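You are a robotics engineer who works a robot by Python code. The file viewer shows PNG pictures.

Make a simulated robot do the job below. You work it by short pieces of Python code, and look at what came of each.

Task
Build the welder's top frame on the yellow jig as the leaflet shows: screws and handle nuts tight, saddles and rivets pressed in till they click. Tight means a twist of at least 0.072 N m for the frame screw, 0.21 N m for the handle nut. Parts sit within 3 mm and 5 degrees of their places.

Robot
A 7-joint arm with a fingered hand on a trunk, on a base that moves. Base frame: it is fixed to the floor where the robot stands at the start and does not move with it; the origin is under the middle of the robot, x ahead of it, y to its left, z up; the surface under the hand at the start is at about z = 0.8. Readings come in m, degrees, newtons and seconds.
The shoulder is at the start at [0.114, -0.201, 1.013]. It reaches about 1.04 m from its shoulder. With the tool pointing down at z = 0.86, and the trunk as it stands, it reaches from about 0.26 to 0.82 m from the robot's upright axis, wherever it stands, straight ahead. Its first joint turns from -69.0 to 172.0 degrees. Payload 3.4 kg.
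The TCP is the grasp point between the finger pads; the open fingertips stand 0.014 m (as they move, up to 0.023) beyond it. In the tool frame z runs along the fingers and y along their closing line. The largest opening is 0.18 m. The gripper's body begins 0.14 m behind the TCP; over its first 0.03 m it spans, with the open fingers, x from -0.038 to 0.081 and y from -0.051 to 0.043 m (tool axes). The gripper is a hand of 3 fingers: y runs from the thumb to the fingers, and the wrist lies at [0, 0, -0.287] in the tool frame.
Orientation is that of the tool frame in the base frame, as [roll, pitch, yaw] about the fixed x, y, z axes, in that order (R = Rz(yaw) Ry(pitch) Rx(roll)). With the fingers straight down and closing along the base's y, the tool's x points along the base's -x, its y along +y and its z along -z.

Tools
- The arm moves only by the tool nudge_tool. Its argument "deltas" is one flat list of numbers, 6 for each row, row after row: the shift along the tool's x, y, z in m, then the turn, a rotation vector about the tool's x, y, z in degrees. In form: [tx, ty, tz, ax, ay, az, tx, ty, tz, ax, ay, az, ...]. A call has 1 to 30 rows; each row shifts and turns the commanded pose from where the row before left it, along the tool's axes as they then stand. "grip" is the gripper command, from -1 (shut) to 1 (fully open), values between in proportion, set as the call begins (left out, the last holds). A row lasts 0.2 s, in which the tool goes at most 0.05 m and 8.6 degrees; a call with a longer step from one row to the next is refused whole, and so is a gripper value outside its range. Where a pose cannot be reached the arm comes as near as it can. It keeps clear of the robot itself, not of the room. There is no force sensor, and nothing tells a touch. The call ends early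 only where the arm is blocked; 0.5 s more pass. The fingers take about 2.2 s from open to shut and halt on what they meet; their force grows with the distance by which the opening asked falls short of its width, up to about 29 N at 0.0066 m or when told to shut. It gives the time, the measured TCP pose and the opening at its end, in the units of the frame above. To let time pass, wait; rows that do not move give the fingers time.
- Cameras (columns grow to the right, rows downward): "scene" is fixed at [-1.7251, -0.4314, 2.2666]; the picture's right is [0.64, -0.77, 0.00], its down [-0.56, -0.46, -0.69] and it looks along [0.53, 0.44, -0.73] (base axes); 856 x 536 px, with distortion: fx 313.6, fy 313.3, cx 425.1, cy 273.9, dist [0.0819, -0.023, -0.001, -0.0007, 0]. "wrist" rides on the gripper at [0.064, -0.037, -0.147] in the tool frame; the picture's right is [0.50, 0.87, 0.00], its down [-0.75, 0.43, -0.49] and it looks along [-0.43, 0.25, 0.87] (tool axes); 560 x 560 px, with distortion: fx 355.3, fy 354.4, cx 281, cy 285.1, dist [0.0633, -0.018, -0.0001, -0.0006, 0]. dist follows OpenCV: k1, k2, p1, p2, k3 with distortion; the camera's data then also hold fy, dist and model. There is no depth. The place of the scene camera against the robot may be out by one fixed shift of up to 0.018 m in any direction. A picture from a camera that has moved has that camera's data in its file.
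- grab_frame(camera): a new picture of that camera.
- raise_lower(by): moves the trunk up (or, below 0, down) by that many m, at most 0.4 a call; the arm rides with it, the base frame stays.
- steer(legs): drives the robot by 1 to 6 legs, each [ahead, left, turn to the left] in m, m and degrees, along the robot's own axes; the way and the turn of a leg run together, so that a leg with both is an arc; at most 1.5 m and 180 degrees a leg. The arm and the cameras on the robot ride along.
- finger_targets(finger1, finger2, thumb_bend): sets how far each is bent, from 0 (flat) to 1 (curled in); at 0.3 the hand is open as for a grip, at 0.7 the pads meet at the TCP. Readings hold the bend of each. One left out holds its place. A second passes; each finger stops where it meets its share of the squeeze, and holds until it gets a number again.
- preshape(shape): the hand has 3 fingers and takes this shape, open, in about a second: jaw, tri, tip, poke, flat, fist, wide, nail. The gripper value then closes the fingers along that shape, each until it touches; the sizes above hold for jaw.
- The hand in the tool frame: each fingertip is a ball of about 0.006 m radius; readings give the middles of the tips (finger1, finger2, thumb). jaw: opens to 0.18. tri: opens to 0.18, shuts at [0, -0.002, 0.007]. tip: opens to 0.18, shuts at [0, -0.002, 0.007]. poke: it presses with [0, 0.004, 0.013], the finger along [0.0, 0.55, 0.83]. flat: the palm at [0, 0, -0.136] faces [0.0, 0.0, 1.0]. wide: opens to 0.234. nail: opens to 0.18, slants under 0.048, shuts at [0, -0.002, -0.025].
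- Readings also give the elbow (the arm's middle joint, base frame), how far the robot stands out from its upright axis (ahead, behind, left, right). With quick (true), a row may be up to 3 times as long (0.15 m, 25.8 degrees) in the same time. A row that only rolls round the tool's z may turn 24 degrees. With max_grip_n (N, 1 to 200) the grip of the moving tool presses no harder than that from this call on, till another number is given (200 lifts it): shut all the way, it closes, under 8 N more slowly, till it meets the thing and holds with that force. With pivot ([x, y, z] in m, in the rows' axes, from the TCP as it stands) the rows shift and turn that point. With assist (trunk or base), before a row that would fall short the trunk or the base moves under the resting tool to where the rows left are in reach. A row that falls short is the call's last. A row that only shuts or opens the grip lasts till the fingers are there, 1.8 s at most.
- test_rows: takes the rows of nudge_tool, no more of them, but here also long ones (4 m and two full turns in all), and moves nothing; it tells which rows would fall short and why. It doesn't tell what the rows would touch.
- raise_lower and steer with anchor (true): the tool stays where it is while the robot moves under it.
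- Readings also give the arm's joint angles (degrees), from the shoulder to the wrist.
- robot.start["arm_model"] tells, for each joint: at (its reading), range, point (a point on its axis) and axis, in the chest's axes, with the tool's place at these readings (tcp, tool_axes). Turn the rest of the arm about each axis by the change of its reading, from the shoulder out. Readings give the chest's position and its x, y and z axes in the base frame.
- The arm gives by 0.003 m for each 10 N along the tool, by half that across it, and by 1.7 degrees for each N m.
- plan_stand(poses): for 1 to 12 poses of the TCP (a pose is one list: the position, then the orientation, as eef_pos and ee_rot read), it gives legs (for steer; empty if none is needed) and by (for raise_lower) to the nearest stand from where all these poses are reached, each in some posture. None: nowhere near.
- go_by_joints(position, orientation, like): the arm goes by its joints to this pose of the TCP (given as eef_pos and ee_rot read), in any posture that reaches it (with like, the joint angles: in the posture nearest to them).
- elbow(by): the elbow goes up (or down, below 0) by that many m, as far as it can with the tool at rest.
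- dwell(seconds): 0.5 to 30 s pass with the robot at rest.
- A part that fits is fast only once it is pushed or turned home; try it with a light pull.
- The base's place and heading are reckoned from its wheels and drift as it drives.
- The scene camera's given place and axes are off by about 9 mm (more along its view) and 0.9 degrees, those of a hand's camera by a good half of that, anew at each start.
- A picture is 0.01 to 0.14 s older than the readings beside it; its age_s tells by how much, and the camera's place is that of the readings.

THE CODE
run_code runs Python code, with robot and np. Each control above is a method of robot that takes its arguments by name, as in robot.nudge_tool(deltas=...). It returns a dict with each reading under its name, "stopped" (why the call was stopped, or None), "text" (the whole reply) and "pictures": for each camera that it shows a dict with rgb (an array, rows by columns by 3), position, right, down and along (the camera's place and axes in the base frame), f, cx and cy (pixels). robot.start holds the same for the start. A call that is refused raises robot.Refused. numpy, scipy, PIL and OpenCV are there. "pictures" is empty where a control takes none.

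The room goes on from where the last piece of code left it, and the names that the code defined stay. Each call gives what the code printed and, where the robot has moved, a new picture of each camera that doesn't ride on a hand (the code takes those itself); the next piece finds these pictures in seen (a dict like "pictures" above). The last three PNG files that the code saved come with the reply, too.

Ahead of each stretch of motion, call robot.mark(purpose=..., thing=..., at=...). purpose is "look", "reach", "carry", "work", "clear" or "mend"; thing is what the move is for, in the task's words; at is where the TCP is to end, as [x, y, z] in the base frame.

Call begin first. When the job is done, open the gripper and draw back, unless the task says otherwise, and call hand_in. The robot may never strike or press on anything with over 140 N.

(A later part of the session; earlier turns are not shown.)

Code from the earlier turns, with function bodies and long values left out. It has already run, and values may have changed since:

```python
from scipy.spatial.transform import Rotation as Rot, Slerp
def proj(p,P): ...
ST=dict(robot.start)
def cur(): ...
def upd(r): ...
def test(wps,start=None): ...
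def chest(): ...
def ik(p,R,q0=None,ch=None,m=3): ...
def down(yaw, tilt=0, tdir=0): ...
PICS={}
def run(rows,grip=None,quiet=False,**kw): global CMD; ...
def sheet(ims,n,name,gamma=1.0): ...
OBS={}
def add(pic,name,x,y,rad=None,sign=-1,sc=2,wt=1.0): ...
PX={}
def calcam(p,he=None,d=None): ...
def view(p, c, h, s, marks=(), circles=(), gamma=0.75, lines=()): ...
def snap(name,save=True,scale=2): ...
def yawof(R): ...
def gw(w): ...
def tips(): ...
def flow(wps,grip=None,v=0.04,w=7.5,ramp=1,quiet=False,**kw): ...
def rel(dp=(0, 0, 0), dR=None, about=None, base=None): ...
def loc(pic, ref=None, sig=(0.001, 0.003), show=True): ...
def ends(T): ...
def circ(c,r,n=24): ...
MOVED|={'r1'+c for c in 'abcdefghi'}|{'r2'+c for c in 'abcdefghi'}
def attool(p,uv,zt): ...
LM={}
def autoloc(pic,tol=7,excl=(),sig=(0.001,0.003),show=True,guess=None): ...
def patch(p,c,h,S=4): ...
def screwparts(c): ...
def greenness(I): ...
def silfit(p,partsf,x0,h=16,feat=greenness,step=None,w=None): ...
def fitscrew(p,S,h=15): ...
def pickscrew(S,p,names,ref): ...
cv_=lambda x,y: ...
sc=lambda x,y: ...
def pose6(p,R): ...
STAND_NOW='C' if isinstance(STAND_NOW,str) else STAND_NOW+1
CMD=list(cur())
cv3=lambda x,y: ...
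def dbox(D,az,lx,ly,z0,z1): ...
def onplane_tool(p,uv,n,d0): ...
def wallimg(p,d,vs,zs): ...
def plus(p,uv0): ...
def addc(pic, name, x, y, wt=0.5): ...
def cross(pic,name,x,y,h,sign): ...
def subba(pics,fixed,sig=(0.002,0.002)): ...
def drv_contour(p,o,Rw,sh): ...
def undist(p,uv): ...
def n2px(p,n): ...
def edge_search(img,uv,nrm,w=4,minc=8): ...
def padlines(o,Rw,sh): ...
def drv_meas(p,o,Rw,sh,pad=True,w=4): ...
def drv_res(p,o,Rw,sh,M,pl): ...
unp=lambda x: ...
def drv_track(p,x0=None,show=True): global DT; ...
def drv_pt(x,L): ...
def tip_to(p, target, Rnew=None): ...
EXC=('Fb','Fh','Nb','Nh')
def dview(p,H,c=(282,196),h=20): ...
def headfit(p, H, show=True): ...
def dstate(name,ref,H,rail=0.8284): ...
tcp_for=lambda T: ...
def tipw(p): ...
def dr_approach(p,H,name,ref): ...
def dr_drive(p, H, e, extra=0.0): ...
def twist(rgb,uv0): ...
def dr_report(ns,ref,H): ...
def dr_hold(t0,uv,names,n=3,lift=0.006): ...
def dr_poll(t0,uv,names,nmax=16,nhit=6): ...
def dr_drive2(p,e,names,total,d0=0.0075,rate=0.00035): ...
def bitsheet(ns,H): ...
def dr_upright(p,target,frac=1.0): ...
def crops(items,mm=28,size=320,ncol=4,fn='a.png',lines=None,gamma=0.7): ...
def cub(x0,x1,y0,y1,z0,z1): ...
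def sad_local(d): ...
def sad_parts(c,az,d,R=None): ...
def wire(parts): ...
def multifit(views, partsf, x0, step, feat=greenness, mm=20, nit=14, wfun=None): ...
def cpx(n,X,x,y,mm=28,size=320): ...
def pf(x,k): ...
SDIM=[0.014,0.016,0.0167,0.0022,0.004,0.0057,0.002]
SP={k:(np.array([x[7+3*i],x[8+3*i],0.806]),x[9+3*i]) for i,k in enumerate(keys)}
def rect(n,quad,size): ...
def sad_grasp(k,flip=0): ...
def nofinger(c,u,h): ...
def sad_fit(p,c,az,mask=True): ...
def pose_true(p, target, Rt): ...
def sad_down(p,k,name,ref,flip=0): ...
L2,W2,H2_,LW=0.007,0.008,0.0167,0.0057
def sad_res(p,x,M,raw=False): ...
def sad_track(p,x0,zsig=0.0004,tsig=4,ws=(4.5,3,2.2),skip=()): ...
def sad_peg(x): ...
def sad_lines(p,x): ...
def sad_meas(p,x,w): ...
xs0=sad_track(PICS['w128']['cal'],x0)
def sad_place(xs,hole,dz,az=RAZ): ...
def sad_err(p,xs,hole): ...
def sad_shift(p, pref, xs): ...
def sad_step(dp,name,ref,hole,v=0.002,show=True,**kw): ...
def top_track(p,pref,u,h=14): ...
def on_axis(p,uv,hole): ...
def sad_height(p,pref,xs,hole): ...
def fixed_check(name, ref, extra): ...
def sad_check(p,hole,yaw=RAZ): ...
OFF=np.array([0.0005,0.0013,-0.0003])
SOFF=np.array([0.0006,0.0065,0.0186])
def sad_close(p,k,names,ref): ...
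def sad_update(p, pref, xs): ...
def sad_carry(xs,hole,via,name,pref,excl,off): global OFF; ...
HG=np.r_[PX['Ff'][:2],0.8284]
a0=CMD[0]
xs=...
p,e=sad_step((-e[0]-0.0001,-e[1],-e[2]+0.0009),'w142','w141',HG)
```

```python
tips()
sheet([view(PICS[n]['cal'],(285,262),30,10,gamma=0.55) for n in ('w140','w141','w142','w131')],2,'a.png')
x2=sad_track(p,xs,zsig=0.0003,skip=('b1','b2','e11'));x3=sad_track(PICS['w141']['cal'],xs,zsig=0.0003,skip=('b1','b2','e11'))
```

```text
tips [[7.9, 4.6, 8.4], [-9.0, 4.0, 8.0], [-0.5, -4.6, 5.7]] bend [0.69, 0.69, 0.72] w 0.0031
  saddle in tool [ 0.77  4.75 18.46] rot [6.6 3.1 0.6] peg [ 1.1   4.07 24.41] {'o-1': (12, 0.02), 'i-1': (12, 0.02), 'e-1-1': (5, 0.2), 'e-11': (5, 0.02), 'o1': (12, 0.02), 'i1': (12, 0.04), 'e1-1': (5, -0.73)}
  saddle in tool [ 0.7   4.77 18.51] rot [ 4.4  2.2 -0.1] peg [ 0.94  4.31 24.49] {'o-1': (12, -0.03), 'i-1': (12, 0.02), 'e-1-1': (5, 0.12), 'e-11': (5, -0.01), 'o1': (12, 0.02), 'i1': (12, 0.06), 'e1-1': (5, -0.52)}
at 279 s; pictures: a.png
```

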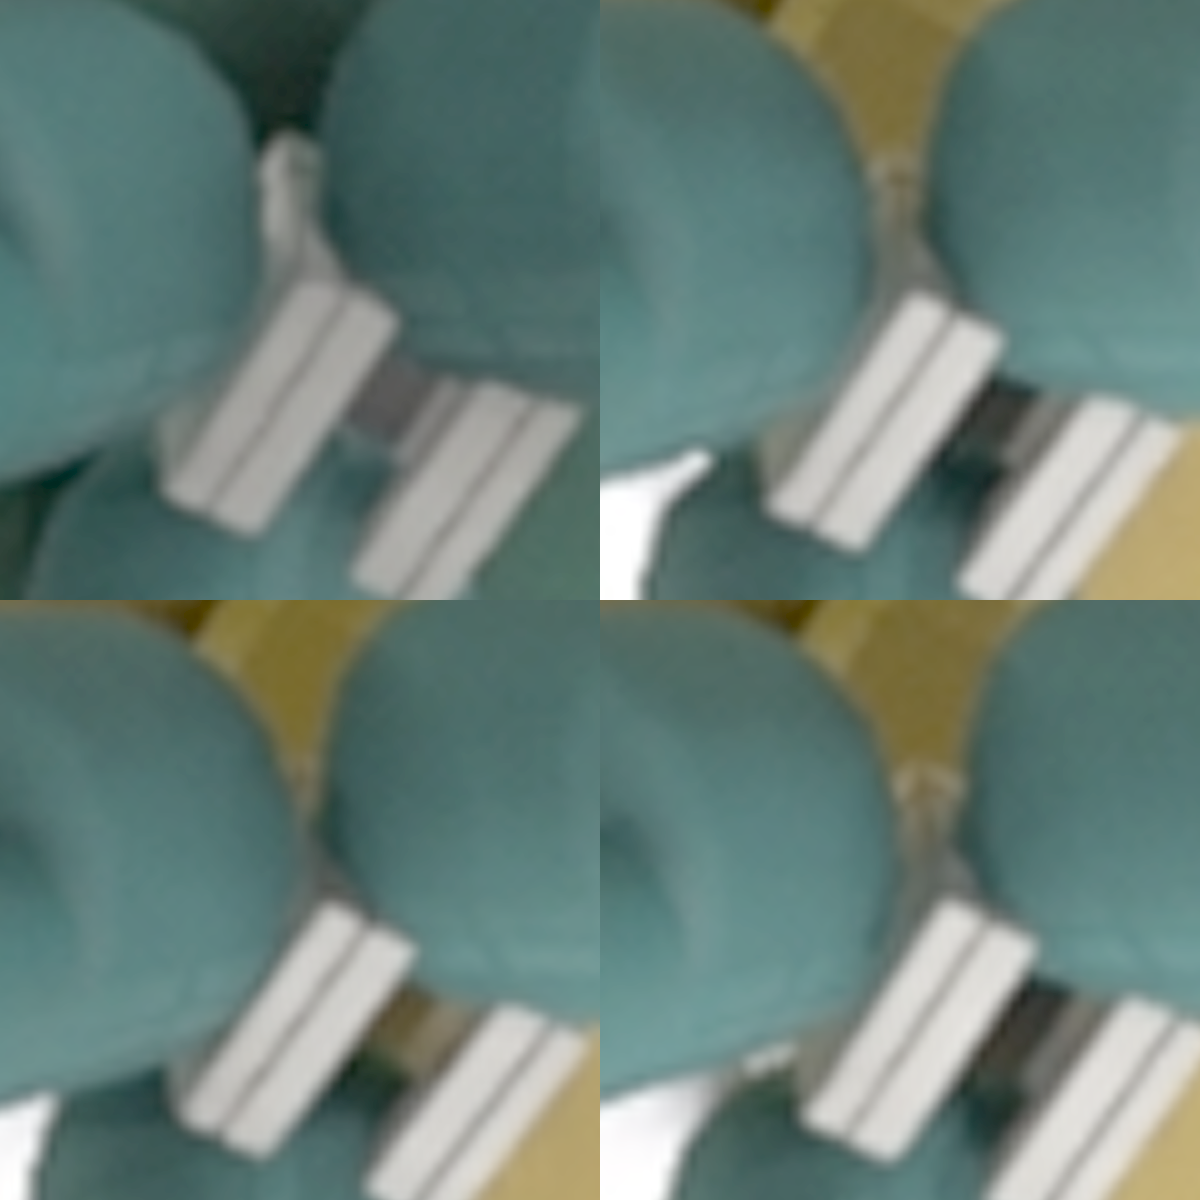

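```python
xs=sad_update(p,'w141',xs);e=sad_err(p,xs,HG)
p1,RR=rel((-e[0],-e[1],0));p2,_=rel((-e[0],-e[1],-0.0035))
flow([(p1,RR,0.001),(p2,RR,0.002)],ramp=0,quiet=True)
p=snap('w143',False);p=loc('w143','w141');e=sad_err(p,xs,HG);sad_height(p,PICS['w142']['cal'],xs,HG);tips()
sheet([view(p,(286,262),35,9,lines=sad_lines(p,xs)+[circ(HG,0.003)],gamma=0.7),view(p,(286,262),35,9,gamma=0.7)],2,'a.png')
```

```text
top moved in hand [-0.05  0.62 -0.  ] px [1.02 0.63]
  peg-hole [-0.55 -0.62  0.42] yaw 96.3 lean [ 0.1 -0.1]
w143 pose [0.549  0.0897 0.8489] yaw 96.29 tilt [-3.   -0.58] | meas-cmd [-0.1  1.1 -2.3] [ 0.02  0.13 -0.14]
  loc w143 7 feat, med 0.14 corr [-0.49  1.09  1.22 -0.13 -0.13 -0.16] true-cmd [-0.6  2.2 -1. ] []
  peg-hole [-0.59  0.06 -2.56] yaw 96.1 lean [ 0.  -0.1]
  top shift [-0.12 -0.38] gap under base 3.90 lateral [-0.22 -0.22]
   tips [[7.9, 4.6, 8.4], [-9.0, 4.0, 8.0], [-0.5, -4.6, 5.7]] bend [0.69, 0.69, 0.72] w 0.0031
at 280 s; pictures: scene, a.png
```

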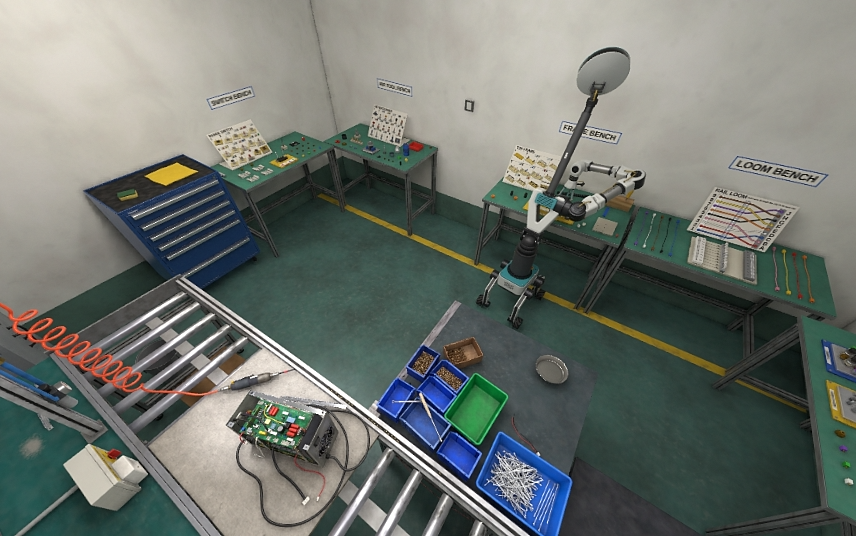

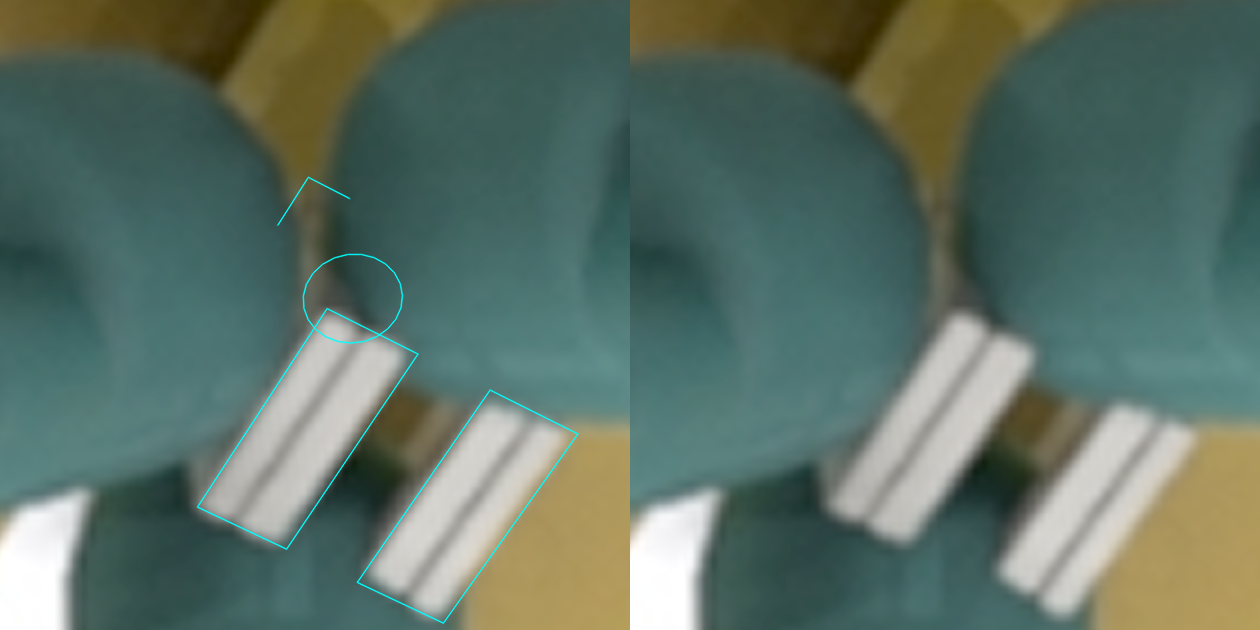

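```python
FIXED={'nut1','sp1','sp2','C1','C2','C3','C4','br1','br2'}|{'P%d'%i for i in range(1,11)}
def frame_loc(name,ref):
    old=set(MOVED);MOVED.update(FIXED)
    for n in FIXED: OBS.pop((name,n),None)
    c=loc(name,ref,sig=(0.004,0.02));MOVED.clear();MOVED.update(old);return c
def press_pull(hole,pref,ref,names,down_mm,up_mm,dxy=(0,0),height=None):
    height=height or (lambda p:sad_height(p,PICS[pref]['cal'],xs,hole))
    p1,RR=rel((dxy[0],dxy[1],-0.003));p2,_=rel((dxy[0],dxy[1],-down_mm/1000))
    flow([(p1,RR,0.0025),(p2,RR,0.0015)],ramp=0);p=snap(names[0],False)
    pp,RR=rel((0,0,up_mm/1000));flow([(pp,RR,0.0033)],ramp=0);q=snap(names[1],False)
    p=frame_loc(names[0],ref);g0=height(p);q=frame_loc(names[1],ref);g1=height(q)
    print('  hand rose against the frame by %.2f, commanded %.1f'%((q['pose'][0][2]-p['pose'][0][2])*1000,up_mm));return p,q
robot.mark(purpose='work',thing='saddle',at=[0.549,0.09,0.846])
p,q=press_pull(HG,'w142','w141',['w144','w145'],9.0,9.6,(0.0004,0))
sheet([view(c,(286,262),35,9,lines=sad_lines(c,xs),gamma=0.7) for c in (p,q)],2,'a.png')
```

```text
t 281.3 pos [0.5504, 0.0901, 0.8462] rot [176.8, -0.1, -83.8] w 0.0039 q [138.7, 33.1, -103.1, 121.7, -63.4, 81.7, 76.9] stop None
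   meas-cmd mm [0.9 1.5 4.1] deg [ 0.15  0.3  -0.24]
w144 pose [0.5488 0.0903 0.8453] yaw 96.14 tilt [-3.13 -0.57] | meas-cmd [-0.7  1.7  3.2] [ 0.02  0.26 -0.29]
t 282.4 pos [0.5502, 0.0889, 0.848] rot [176.9, -0.2, -83.7] w 0.003 q [139.1, 33.2, -102.7, 121.8, -63.1, 82.1, 77.0] stop None
   meas-cmd mm [ 0.7  0.3 -3.7] deg [ 0.06  0.19 -0.14]
w145 pose [0.5498 0.0901 0.848 ] yaw 96.23 tilt [-3.02 -0.58] | meas-cmd [ 0.3  1.5 -3.7] [ 0.02  0.15 -0.19]
  loc w144 7 feat, med 0.04 corr [-0.21  0.56  0.99 -0.06 -0.24 -0.08] true-cmd [-0.9  2.3  4.2] []
  top shift [0.05 0.19] gap under base 0.61 lateral [-0.18 -0.19]
  loc w145 7 feat, med 0.07 corr [-0.65  0.55 -0.46 -0.23  0.58 -0.13] true-cmd [-0.3  2.1 -4.2] []
  top shift [ 0.52 -0.23] gap under base 0.71 lateral [-0.21 -0.22]
  hand rose against the frame by 1.25, commanded 9.6
at 282 s; pictures: scene, a.png
```

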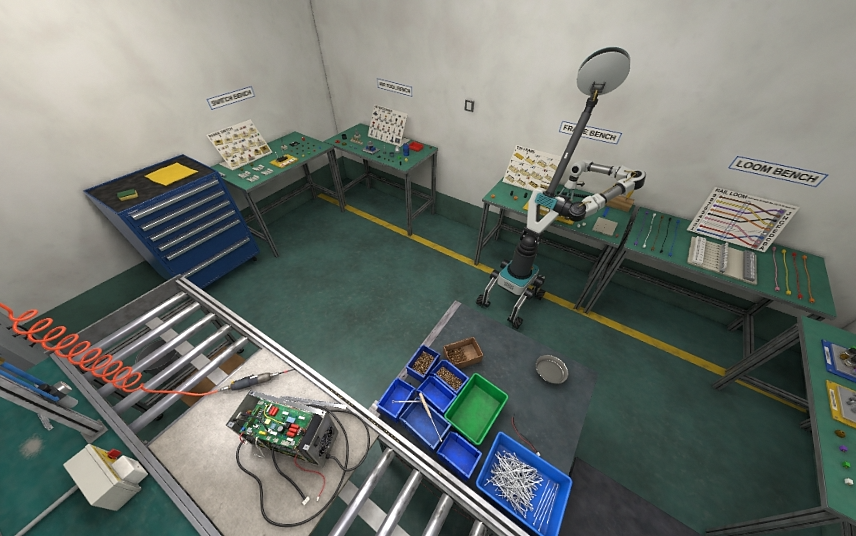

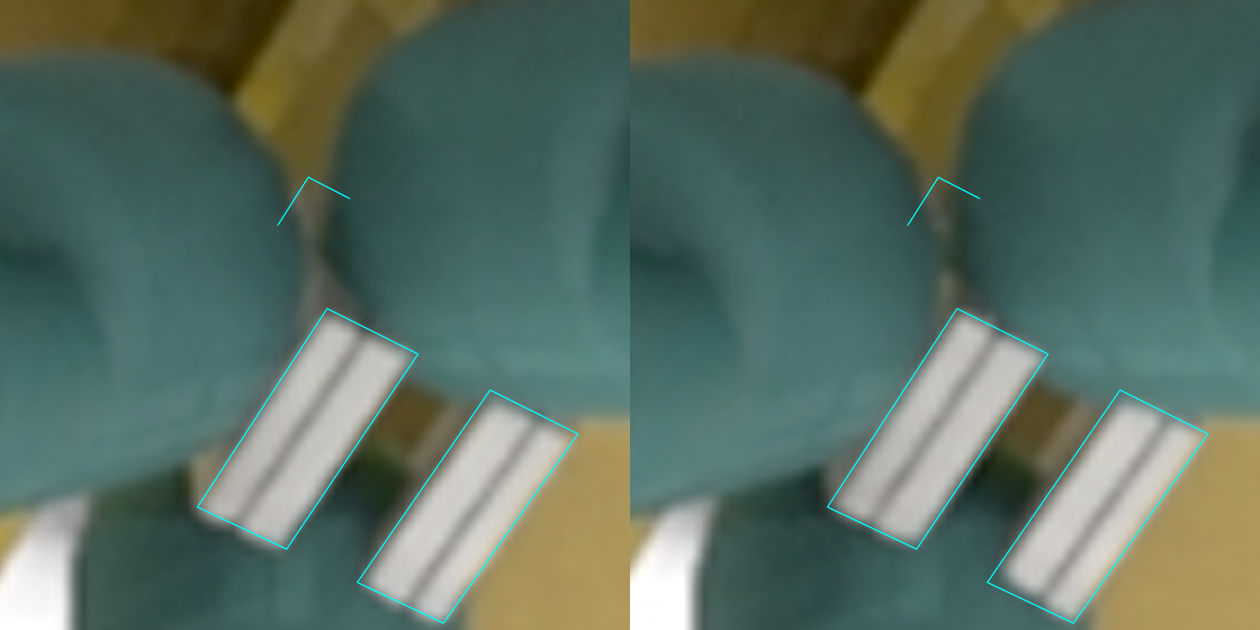

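```python
robot.mark(purpose='clear',thing='saddle',at=[0.549,0.09,0.847])
pp,RR=rel((0,0,-0.004));flow([(pp,RR,0.0025)],ramp=0,quiet=True)
run(np.zeros((1,6)),grip=gw(0.028))
p=snap('w146',False);p=loc('w146','w141');sad_check(p,HG)
c_,C_=chest();b0=np.array(ST['robot x, y, heading']);print(b0);b0=np.r_[b0[:2],0]
q_now=np.array(ST['joint angles'])
tg={'a':(SP['a'][0]+[0,0,0.018],139),'b':(SP['b'][0]+[0,0,0.018],148),'Nf':(PX['Nf']+[0.005,0,0.018],96),'Nd':(PX['Nd']+[0.005,0,0.018],96),'brace':([0.723,-0.185,0.815],6.6),'brace2':([0.723,-0.185,0.815],186.6),'mid':([0.484,0.144,0.84],6.4),'mid2':([0.484,0.144,0.84],186.4),
    'v2':([0.474,-0.345,0.82],96),'hand':([0.80,0.07,0.82],114),'sp2':([0.482,0.4875,0.83],96),'nut2':([0.35,0.585,0.82],96),'nut2b':([0.35,0.585,0.82],150),'stL':([0.468,0.279,0.88],96),'stR':([0.4986,0.0075,0.88],96)}
for bx,by in ((0.047,0.325),(0.06,0.29),(0.03,0.25),(0.0,0.15)):
    ch=(c_-b0+[bx,by,0],C_);print('stand',bx,by)
    for k,(P_,yw) in tg.items():
        q,e=ik(np.array(P_,float),down(yw),np.array([125,45,-88,110,-75,98,70+96-yw]),ch);print('   ',k,np.round(q).astype(int),round(e,1))
```

```text
t 284.1 pos [0.5505, 0.0907, 0.8466] rot [176.9, -0.2, -83.8] w 0.029 q [138.8, 33.1, -102.9, 121.9, -63.5, 81.9, 77.2] stop None
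   meas-cmd mm [ 1.   2.1 -1.1] deg [ 0.06  0.19 -0.24]
w146 pose [0.5505 0.091  0.8459] yaw 96.27 tilt [-2.94 -0.54] | meas-cmd [ 1.   2.4 -1.8] [ 0.06  0.07 -0.16]
  loc w146 7 feat, med 0.09 corr [-1.34  0.09  0.27 -0.12 -0.14 -0.21] true-cmd [-0.4  2.5 -1.5] []
  saddle in tool [ 0.15  6.25 18.32] rot [3.3 0.2 0. ] peg [ 0.17  5.9  24.31] {'o-1': (12, -0.1), 'i-1': (12, -0.06), 'e-1-1': (5, -0.05), 'e-11': (5, -0.18), 'o1': (12, -0.02), 'i1': (12, -0.01), 'e1-1': (5, -0.04), 'e11': (5, 0.06)}
  placed: gap 1.00 lateral [-0.06 -0.06] yaw 96.1
[ 0.1468  0.127  -0.2   ]
stand 0.047 0.325
    a [125 102 -88 123 -82 108 -27] 0.0
    b [124  97 -88 115 -84 106 -40] 0.0
    Nf [125  74 -86 131 -73 102  53] 0.0
    Nd [125  51 -86 132 -71  95  76] 0.0
    brace [121  61 -96  58 -88  97  80] 0.0
    brace2 [ 121   61  -96   58  -88   97 -100] 0.0
    mid [123  60 -87 125 -75  98 150] 0.0
    mid2 [123  60 -87 125 -75  98 -30] 0.0
    v2 [121  98 -86  79 -95 106 -26] 0.0
    hand [119  38 -95  58 -84  96  -4] 0.0
    sp2 [123   3 -89  96 -75  90  87] 0.0
    nut2 [128 -16 -89  94 -71  84 103] 0.0
    nut2b [128 -16 -89  94 -72  84  49] 0.0
    stL [127  36 -86 119 -69  96  79] 0.0
    stR [127  77 -86 117 -76 108  36] 0.0
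stand 0.06 0.29
    a [126 100 -88 128 -80 107 -20] 0.0
    b [125  96 -88 120 -82 106 -33] 0.0
    Nf [125  68 -86 133 -72 100  61] 0.0
    Nd [121  44 -81 132 -71  97  84] 0.0
    brace [121  63 -95  66 -87  98  87] 0.0
    brace2 [121  63 -95  66 -87  98 -93] 0.0
    mid [123  54 -87 127 -74  97 157] 0.0
    mid2 [123  54 -87 127 -74  96 -23] 0.0
    v2 [121 101 -85  87 -93 107 -20] 0.0
    hand [119  37 -94  63 -84  96   2] 0.0
    sp2 [124  -2 -89  92 -75  89  89] 0.0
    nut2 [138 -20 -95  90 -62  74  99] 5.3
    nut2b [138 -20 -95  90 -62  74  45] 5.3
    stL [128  30 -86 118 -68  94  84] 0.0
    stR [127  74 -85 121 -74 106  43] 0.0
stand 0.03 0.25
    a [125  92 -88 128 -79 104 -11] 0.0
    b [124  88 -89 120 -82 103 -26] 0.0
    Nf [124  59 -86 128 -73  98  65] 0.0
    Nd [125  37 -87 125 -72  93  83] 0.0
    brace [120  57 -95  63 -86  97  90] 0.0
    brace2 [120  57 -95  63 -86  97 -90] 0.0
    mid [123  46 -88 120 -75  96 158] 0.0
    mid2 [123  46 -88 120 -75  96 -22] 0.0
    v2 [122  97 -88  90 -92 106 -13] 0.0
    hand [119  29 -95  53 -83  95   1] 0.0
    sp2 [124  -8 -90  81 -75  90  83] 0.0
    nut2 [133 -20 -95  84 -65  74  95] 19.6
    nut2b [133 -20 -95  84 -65  74  41] 19.6
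    stL [127  23 -86 110 -70  94  82] 0.0
    stR [126  66 -86 117 -74 104  47] 0.0
stand 0.0 0.15
    a [123  73 -88 129 -77  99   7] 0.0
    b [122  73 -89 121 -79  99  -9] 0.0
    Nf [124  40 -88 120 -74  95  74] 0.0
    Nd [124  21 -88 111 -73  92  85] 0.0
    brace [119  48 -95  64 -85  96  99] 0.0
    brace2 [119  48 -95  64 -85  96 -81] 0.0
    mid [123  29 -89 109 -76  94 163] 0.0
    mid2 [123  29 -89 109 -76  94 -17] 0.0
    v2 [123  91 -90 100 -88 104   4] 0.0
    hand [118  13 -95  38 -82  95   0] 0.0
    sp2 [125 -20 -94  61 -71  86  74] 11.0
    nut2 [127 -20 -94  78 -69  65  89] 67.0
    nut2b [127 -20 -94  78 -69  65  35] 67.1
    stL [127   8 -87  94 -72  94  80] 0.0
    stR [125  49 -87 111 -74 101  58] 0.0
at 284 s; pictures: scene, a.png
```

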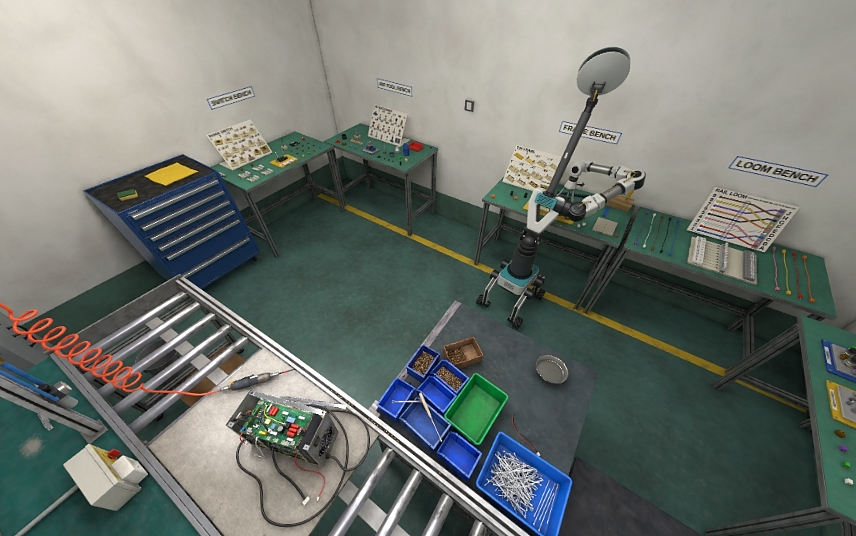

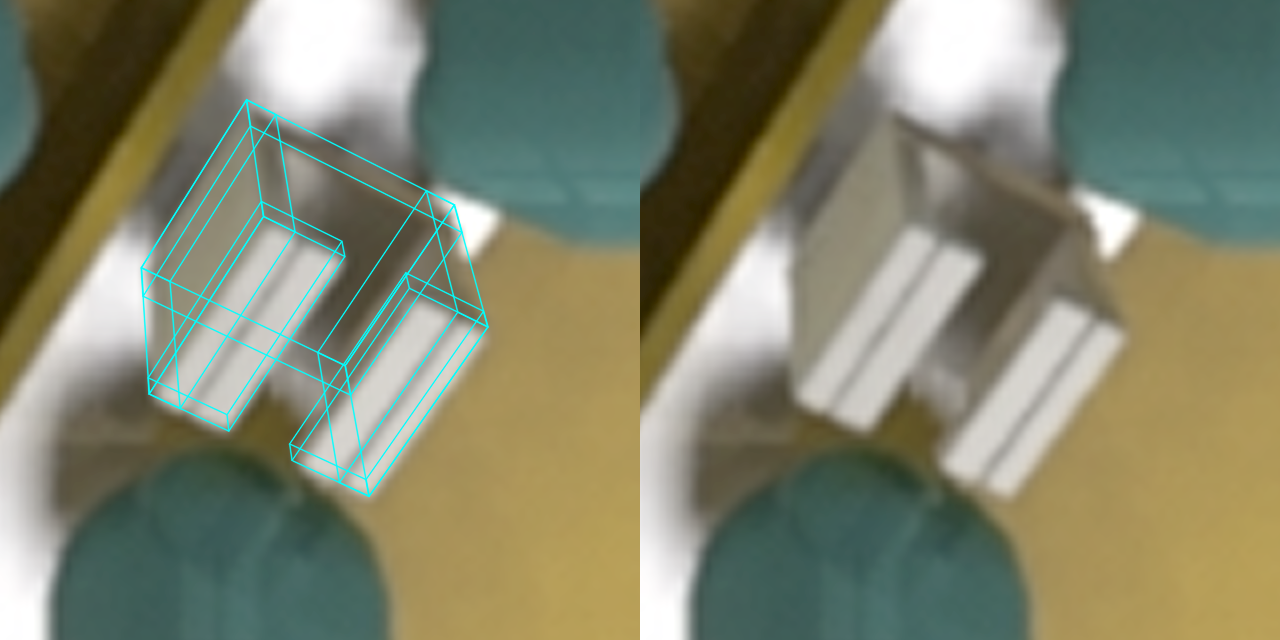

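```python
G,Rk=sad_grasp('b')
robot.mark(purpose='reach',thing='saddle',at=[float(v) for v in G])
a0=CMD[0]+OFF
wps=[(a0+[0,0,0.026],CMD[1],0.018),(np.array([0.555,0.04,0.905]),down(108)),(np.array([0.535,-0.075,0.905]),down(135))]
test([(w[0]-OFF,w[1]) for w in wps])
flow(wps,v=0.045,w=8)
r=upd(robot.steer(legs=[[-0.10,0.198,0.2]],anchor=True));print(r['text'])
STAND_NOW+=1;CMD=list(cur());OFF=np.zeros(3)
p=snap('w147')
```

```text
every row is in reach
fingertips at the last pose, as now bent (base frame): [[0.541, -0.096, 0.898], [0.515, -0.071, 0.898], [0.55, -0.062, 0.898]]
t 286.2 pos [0.5353, -0.0752, 0.9059] rot [-179.9, 0.0, -45.0] w 0.0292 q [142.8, 63.5, -94.5, 128.9, -62.3, 100.5, 22.2] stop None
   meas-cmd mm [ 0.5  2.3 -0.6] deg [ 0.07 -0.07  0.  ]
time: 291.4
eef_pos: [0.5332, -0.0809, 0.9061]
ee_rot: [-180.0, -0.1, -44.9]
gripper_width: 0.0292
shape: jaw
bend: [0.64, 0.64, 0.64]
fingertips: [[0.0175, 0.0099, 0.0068], [-0.0178, 0.0114, 0.0074], [-0.0004, -0.0201, 0.0069]]
joint angles: [136.2, 79.5, -93.4, 104.2, -79.3, 111.7, -18.4]
elbow: [0.2542, -0.2526, 1.0595]
trunk travel left (down, up): [-0.126, 0.417]
robot x, y, heading: [0.0439, 0.3216, 0.4]
stands out: [0.584, 0.259, 0.254, 0.648]
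chest position: [0.146, 0.3155, 1.0191]
chest axes: [[0.9477, 0.001, -0.3192], [0.0008, 1.0, 0.0056], [0.3192, -0.0056, 0.9477]]
w147 pose [ 0.5322 -0.0802  0.9044] yaw 134.97 tilt [ 0.38 -0.05] | meas-cmd [-1.   0.7 -1.7] [ 0.02 -0.31 -0.13]
at 291 s; pictures: scene, w147.png
```

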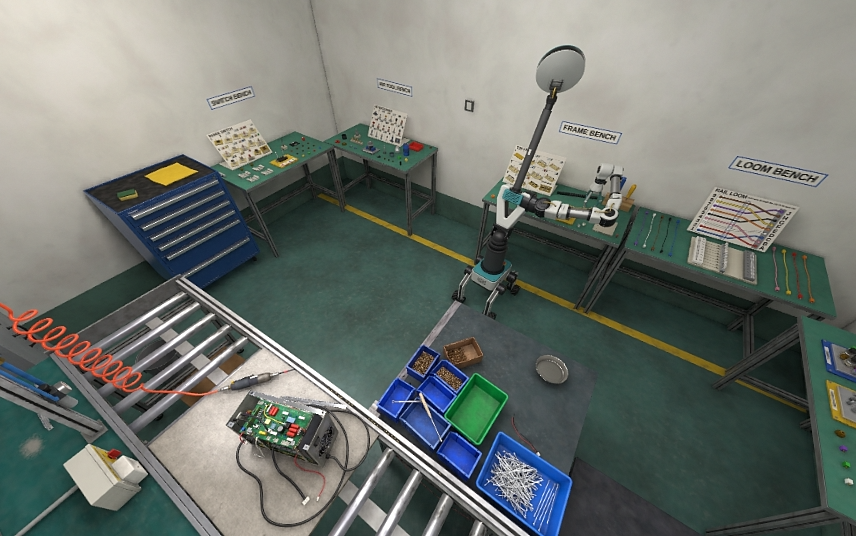

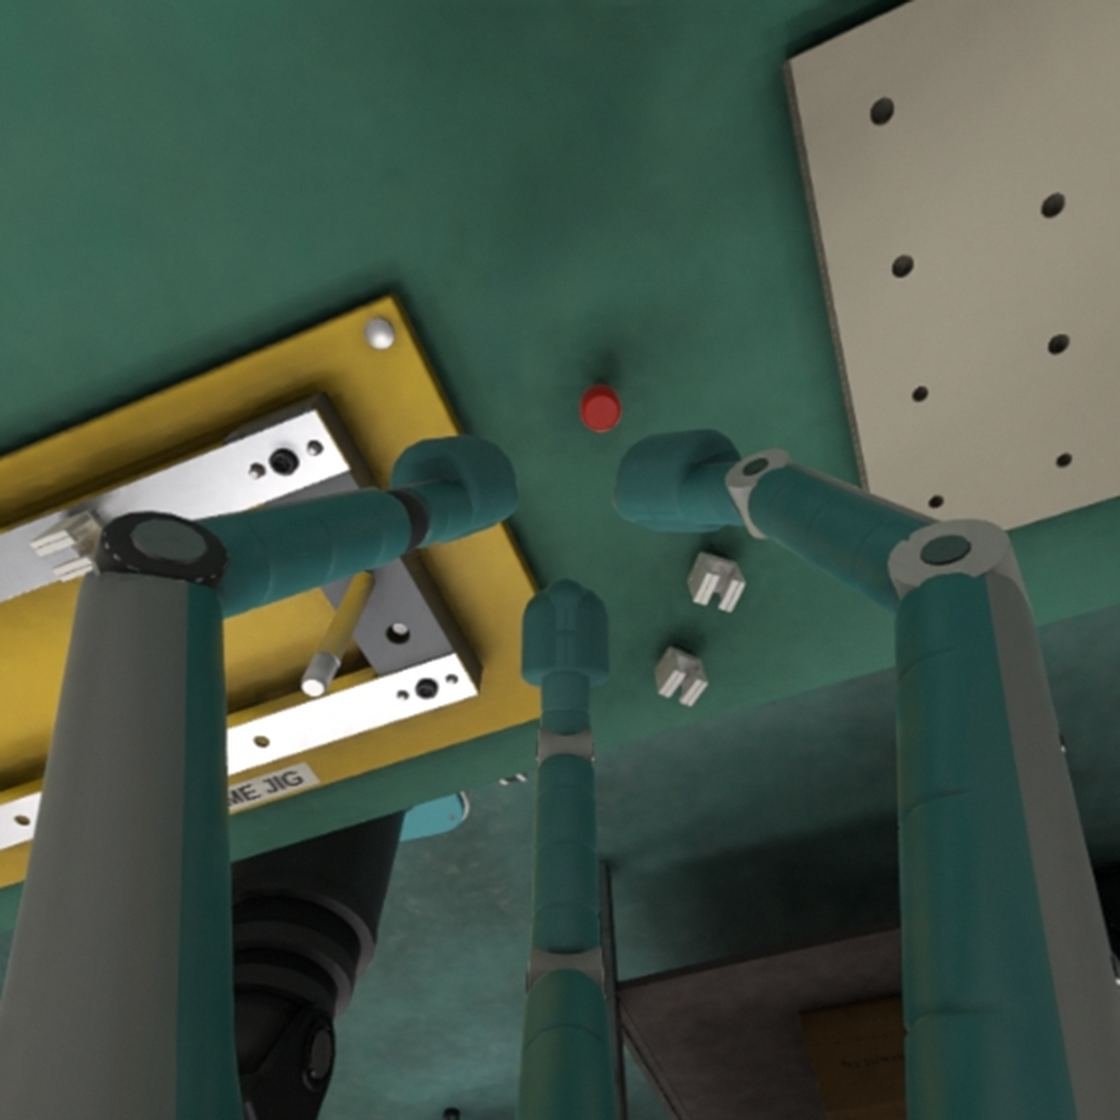

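```python
for n in ('Fd','Ff'): LM.pop(n,None)
p=autoloc('w147',tol=12,excl=EXC,sig=(0.006,0.008));print(p['pose'][0]-PICS['w147']['pose'][0],yawof(p['pose'][1])-yawof(PICS['w147']['pose'][1]))
for k in 'ab': print(SP[k]);SP[k]=sad_fit(p,*SP[k],mask=False)
```

```text
loc w147 11 feat, med 0.48 corr [1.25 0.42 1.26 0.6  0.34 0.1 ] true-cmd [ 0.3  1.1 -0.4] [('C3', 1.1), ('P1', 1.1), ('sRF', 1.4)]
    ['RHN', 'C3', 'P1', 'P2', 'P4', 'P5', 'P7', 'P8', 'P10', 'sRF', 'sRN']
[0.0013 0.0004 0.0013] 0.09623586869977885
(array([ 0.4156, -0.0993,  0.806 ]), np.float64(138.99774939589787))
  saddle [ 0.415  -0.0996  0.806 ] az 138.4 in tool [-69.34  98.43  99.38] rel yaw 3.4
(array([ 0.4583, -0.1212,  0.806 ]), np.float64(147.8612600405321))
  saddle [ 0.4581 -0.1214  0.806 ] az 147.9 in tool [-23.36  83.44  99.21] rel yaw 12.8
at 291 s; pictures: none, as the robot has not moved
```

```python
r1=snap('w148',False)
for k in [k for k in OBS if k[0]=='w147']: OBS[('w148',k[1])]=OBS[k]
def fixed_only(name,fr,sig=(0.004,0.01)):
    keep={n:OBS.pop((name,n)) for n in fr if (name,n) in OBS};c=loc(name,None,sig)
    for n,v in keep.items():
        OBS[(name,n)]=v;z,lat=on_axis(c,v[0],PX[n]);print('   ',n,'dz %.2f'%((z-PX[n][2])*1000),np.round(lat*1000,2),'px',np.round(v[0]-proj(c,PX[n])[0],2))
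    return c
add('w147','Nf',261,741,3.3);add('w147','Ne',22,820,3);addc('w147','Q2',787,63);add('w147','Rstud',313,687,5,sign=1)
c=fixed_only('w147',['RHN','sRF','sRN','Nf','Ne','Rstud'])
print(np.abs(PICS['w148']['rgb'].astype(int)-PICS['w147']['rgb']).mean(),PICS['w147']['age_s'])
view(c,(170,300),150,3.6,marks=[PX[k] for k in ('RHN','sRF','sRN','Nf','Ne','Rstud','C3','RpFi','RpFo','RpNi','RpNo')]).save('a.png')
```

```text
w148 pose [ 0.5322 -0.0802  0.9044] yaw 134.97 tilt [ 0.38 -0.05] | meas-cmd [-1.   0.7 -1.7] [ 0.02 -0.31 -0.13]
  loc w147 9 feat, med 0.33 corr [ 1.93  0.28  1.17  0.62  0.45 -0.1 ] true-cmd [ 1.   0.9 -0.5] [('P1', 1.1), ('Q2', 1.7)]
    RHN dz 0.19 [0.36 0.47] px [-0.78 -0.1 ]
    sRF dz -1.71 [1.31 0.7 ] px [-0.97 -2.46]
    sRN dz -1.30 [0.04 0.07] px [ 0.18 -1.05]
    Nf dz 0.80 [0.25 0.24] px [-0.76  0.51]
    Ne dz 37.53 [22.5  14.11] px [-60.28  20.74]
    Rstud dz -1.61 [0.42 0.44] px [-0.13 -2.11]
3.277856079931973 0.036
at 291 s; pictures: a.png
```

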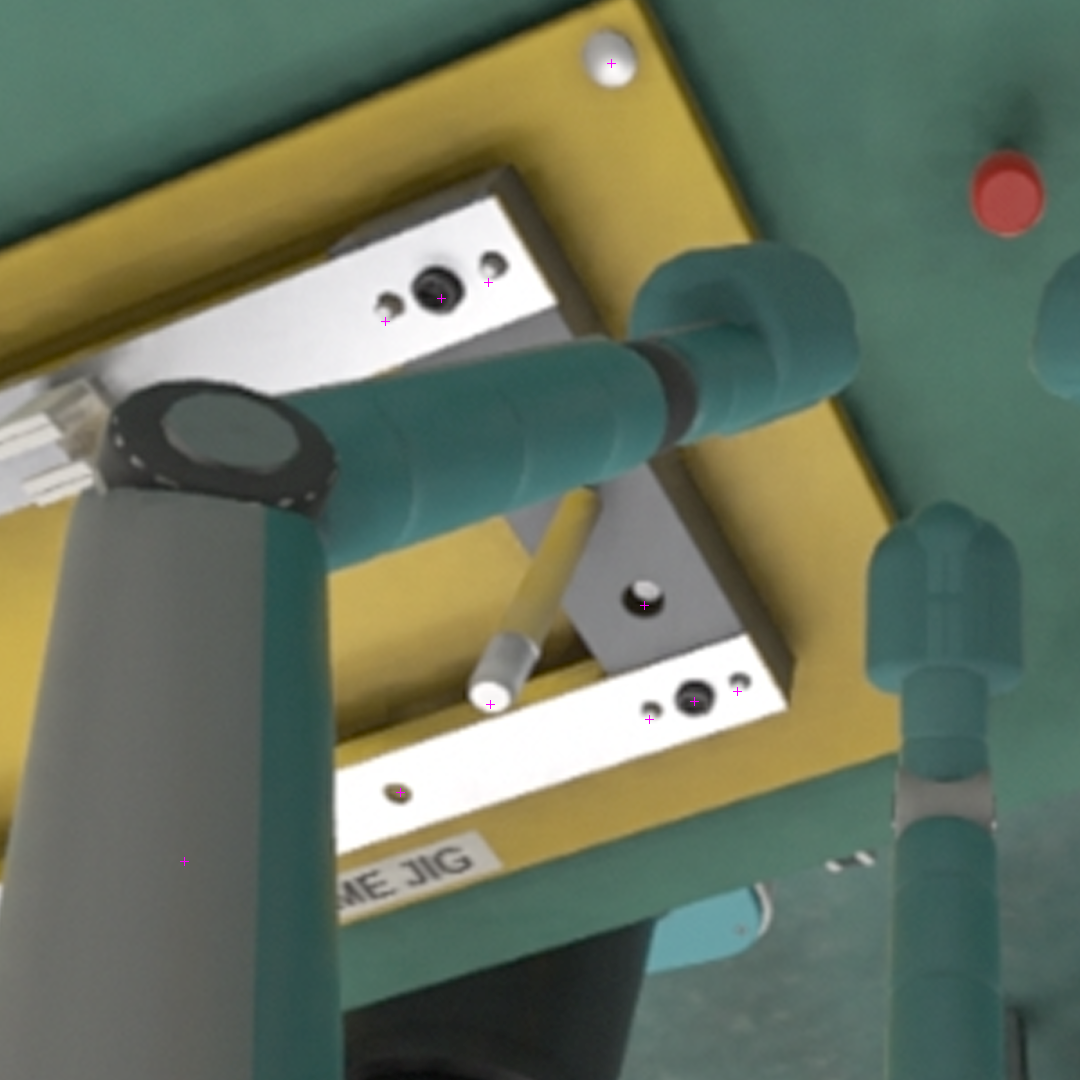

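```python
del OBS[('w147','Ne')]
for k in [k for k in OBS if k[0]=='w148']: del OBS[k]
p=autoloc('w148',tol=12,excl=EXC,sig=(0.006,0.008))
print({k[1]:np.round(v[0]-OBS[('w147',k[1])][0],2).tolist() for k,v in OBS.items() if k[0]=='w148' and ('w147',k[1]) in OBS})
print({k[1]:np.round(v[0]-proj(p,PX[k[1]])[0],2).tolist() for k,v in OBS.items() if k[0]=='w148'})
```

```text
loc w148 11 feat, med 0.48 corr [1.26 0.42 1.25 0.6  0.34 0.1 ] true-cmd [ 0.3  1.1 -0.4] [('C3', 1.0), ('P1', 1.1), ('sRF', 1.4)]
    ['RHN', 'C3', 'P1', 'P2', 'P4', 'P5', 'P7', 'P8', 'P10', 'sRF', 'sRN']
{'RHN': [0.02, 0.03], 'C3': [0.0, -0.03], 'P1': [0.01, -0.0], 'P2': [0.02, -0.01], 'P4': [0.01, -0.01], 'P5': [0.02, -0.01], 'P7': [0.0, -0.01], 'P8': [0.02, -0.0], 'P10': [0.02, 0.0], 'sRF': [0.0, -0.0], 'sRN': [0.0, -0.01]}
{'RHN': [-0.25, 0.68], 'C3': [-0.23, 1.0], 'P1': [-0.03, -1.08], 'P2': [0.48, 0.02], 'P4': [-0.05, 0.11], 'P5': [-0.04, -0.12], 'P7': [0.14, 0.45], 'P8': [-0.2, 0.09], 'P10': [0.15, 0.11], 'sRF': [-0.69, -1.2], 'sRN': [0.76, -0.42]}
at 291 s; pictures: none, as the robot has not moved
```

```python
SOFF=np.array([0.0006,0.0056,0.0186])
G,Rk=sad_grasp('b');OFF=np.array([0.0003,0.0011,-0.0004])
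flow([(G+[0.012,0.006,0.05],Rk),(G+[0,0,0.024],Rk,0.016)],v=0.04,w=8)
p=snap('w149',False);p=autoloc('w149',tol=10,excl=EXC,sig=(0.004,0.008))
for k in 'ba': SP[k]=sad_fit(p,*SP[k])
view(p,(280,280),280,2,lines=sum([wire(sad_parts(*SP[k],SDIM)) for k in 'ab'],[])).save('b.png')
```

```text
t 293.4 pos [0.4606, -0.1176, 0.8485] rot [-180.0, -0.1, -32.3] w 0.0292 q [132.6, 94.7, -92.4, 115.2, -82.7, 110.3, -36.0] stop None
   meas-cmd mm [ 0.3 -0.1 -0.5] deg [-0.05 -0.08 -0.21]
w149 pose [ 0.4608 -0.1175  0.8492] yaw 147.59 tilt [0.26 0.06] | meas-cmd [ 0.5 -0.1  0.2] [ 0.06 -0.26 -0.33]
  loc w149 7 feat, med 0.52 corr [-0.58  1.62 -1.41  0.34 -0.36  0.23] true-cmd [-0.1  1.6 -1.2] [('P1', 1.3)]
    ['RHN', 'C4', 'P1', 'P2', 'P4', 'P5', 'P7']
  saddle [ 0.4586 -0.1212  0.806 ] az 149.2 in tool [ 1.25  5.85 41.71] rel yaw 1.4
  saddle [ 0.4158 -0.0996  0.806 ] az 139.3 in tool [-46.48  10.33  41.4 ] rel yaw -8.6
at 293 s; pictures: scene, b.png
```

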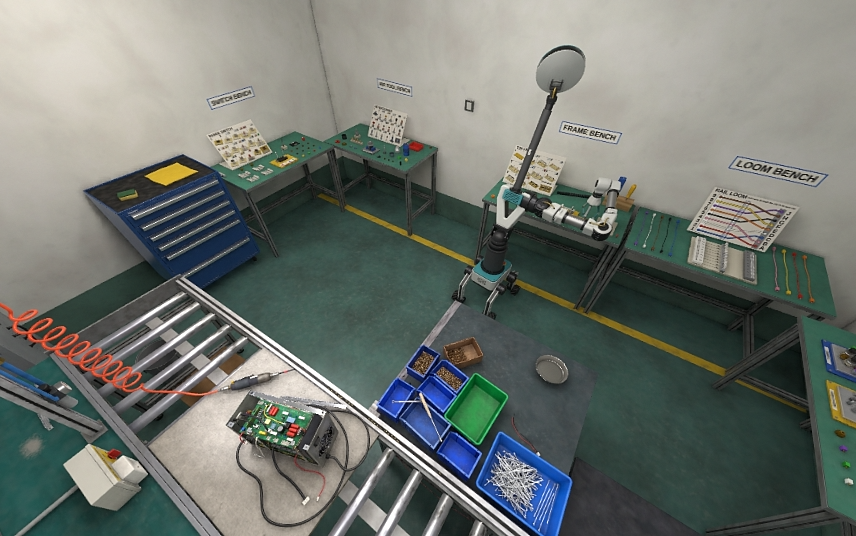

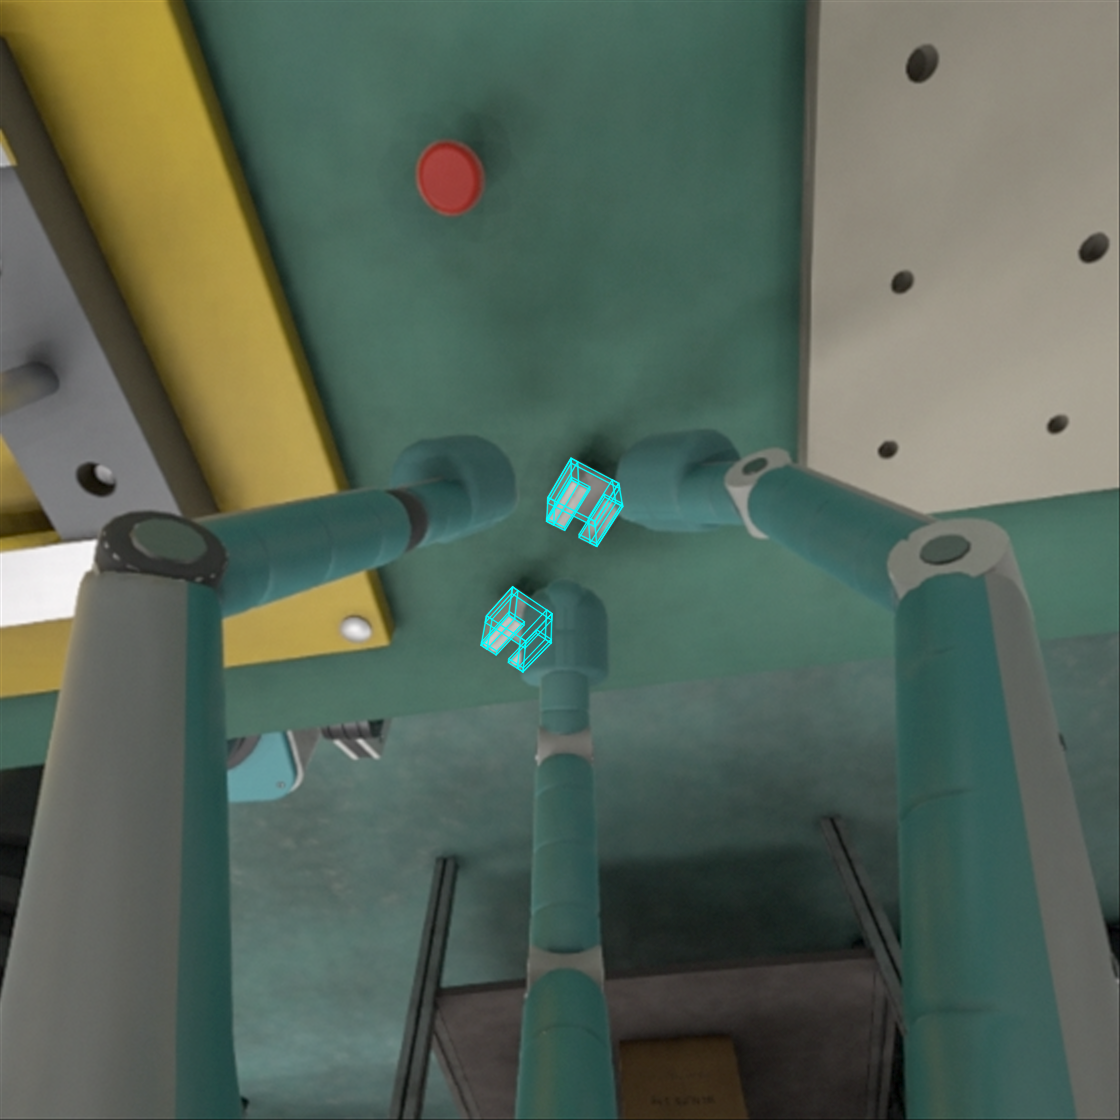

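```python
p=sad_down(p,'b','w150','w149')
p,xs=sad_close(p,'b',['w151','w152'],'w149')
```

```text
w150 pose [ 0.4606 -0.117   0.8258] yaw 149.36 tilt [0.36 0.16] | meas-cmd [-0.5  0.7  0. ] [ 0.16 -0.36  0.02]
  loc w150 6 feat, med 0.22 corr [ 0.09  2.01 -0.01  0.32 -0.12  0.16] true-cmd [-0.4  2.7 -0. ] []
  saddle [ 0.4583 -0.1212  0.806 ] az 148.1 in tool [ 1.02  6.78 19.75] rel yaw -1.4
  target in tool [ 0.6  5.6 18.6]
w151 pose [ 0.4599 -0.1174  0.8249] yaw 149.26 tilt [0.13 0.13] | meas-cmd [-0.9  1.5  0.3] [ 0.13 -0.13 -0.08]
  in tool [ 0.65  5.57 18.16]
t 296.6 pos [0.4619, -0.1172, 0.8243] rot [-179.9, -0.1, -30.7] w 0.0059 q [130.3, 96.1, -93.7, 116.3, -84.3, 107.0, -38.3] stop None
   meas-cmd mm [ 1.1  1.7 -0.4] deg [ 0.03 -0.14 -0.04]
   tips [[10.1, 5.3, 7.0], [-8.1, 4.7, 6.8], [0.4, -6.5, 7.2]] bend [0.68, 0.69, 0.69] w 0.0059
w152 pose [ 0.4599 -0.1173  0.8249] yaw 149.25 tilt [0.13 0.13] | meas-cmd [-0.9  1.6  0.3] [ 0.13 -0.13 -0.09]
  saddle in tool [ 1.63  6.67 18.48] rot [-3.6  1.8  0.1] peg [ 1.82  7.05 24.46] {'o-1': (12, 0.23), 'i-1': (12, 0.08), 'e-1-1': (5, -0.19), 'e-11': (5, -0.08), 'o1': (12, 0.3), 'i1': (12, 0.19), 'e1-1': (5, -0.2), 'e11': (5, -0.1), 'b1': (5, 0.09), 'b2': (5, -0.14)}
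at 297 s; pictures: scene, a.png
```

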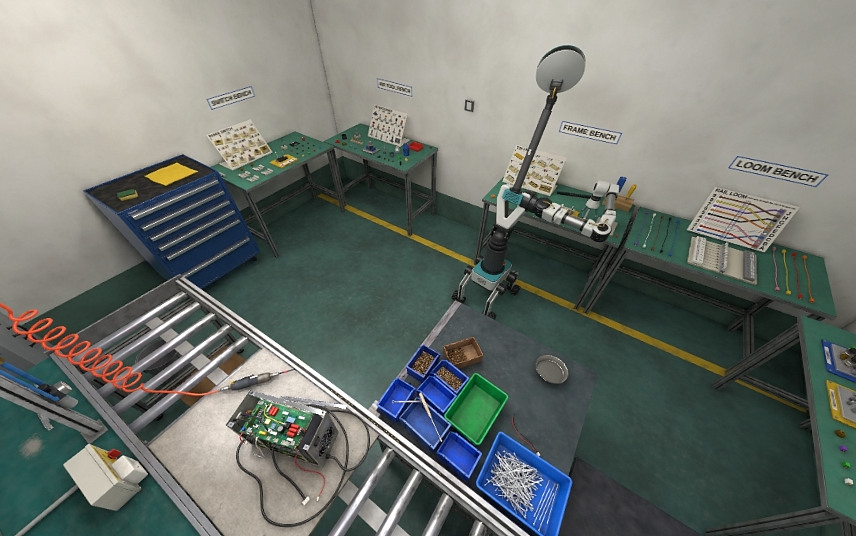

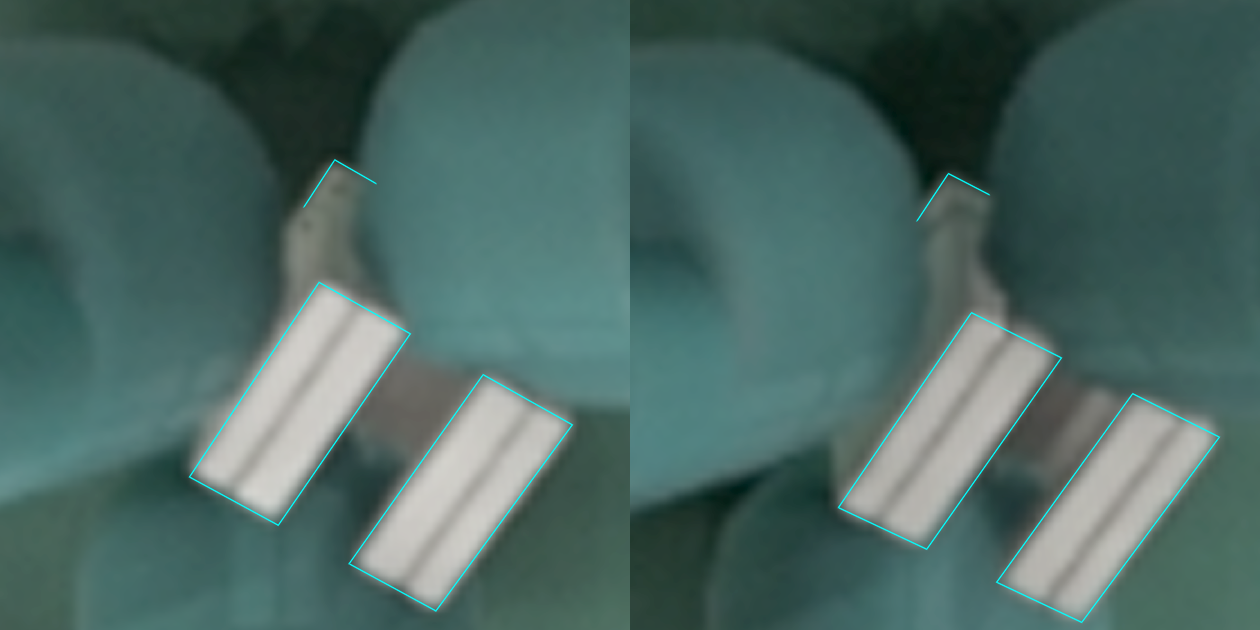

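```python
HN=np.r_[PX['Nd'][:2],0.8284]
robot.mark(purpose='carry',thing='saddle',at=[0.43,0.198,0.847])
pp,RR=rel((0,0,0.014));flow([(pp,RR,0.005)],ramp=0);tips()
p=snap('w153',False);xs=sad_track(p,xs,zsig=0.0001)
sheet([view(p,(286,262),35,9,lines=sad_lines(p,xs),gamma=0.7),view(p,(286,262),35,9,gamma=0.7)],2,'a.png')
```

```text
t 297.8 pos [0.4606, -0.1176, 0.8383] rot [-179.9, -0.1, -30.7] w 0.0064 q [130.8, 95.4, -92.1, 115.6, -83.3, 108.9, -38.0] stop None
   meas-cmd mm [-0.2  1.3 -0.4] deg [ 0.03 -0.14 -0.04]
   tips [[9.8, 5.7, 6.9], [-8.1, 4.7, 6.8], [0.4, -6.5, 7.2]] bend [0.68, 0.69, 0.69] w 0.0064
w153 pose [ 0.46   -0.1186  0.8391] yaw 149.34 tilt [0.34 0.25] | meas-cmd [-0.8  0.3  0.4] [ 0.25 -0.34 -0.  ]
  saddle in tool [ 1.63  6.74 18.49] rot [-3.6  2.   0.6] peg [ 1.84  7.11 24.47] {'o-1': (12, 0.15), 'i-1': (12, 0.08), 'e-1-1': (5, -0.19), 'e-11': (5, -0.07), 'o1': (12, 0.23), 'i1': (12, 0.18), 'e1-1': (5, -0.24), 'e11': (5, -0.1), 'b1': (5, 0.04), 'b2': (5, -0.18)}
at 298 s; pictures: scene, a.png
```

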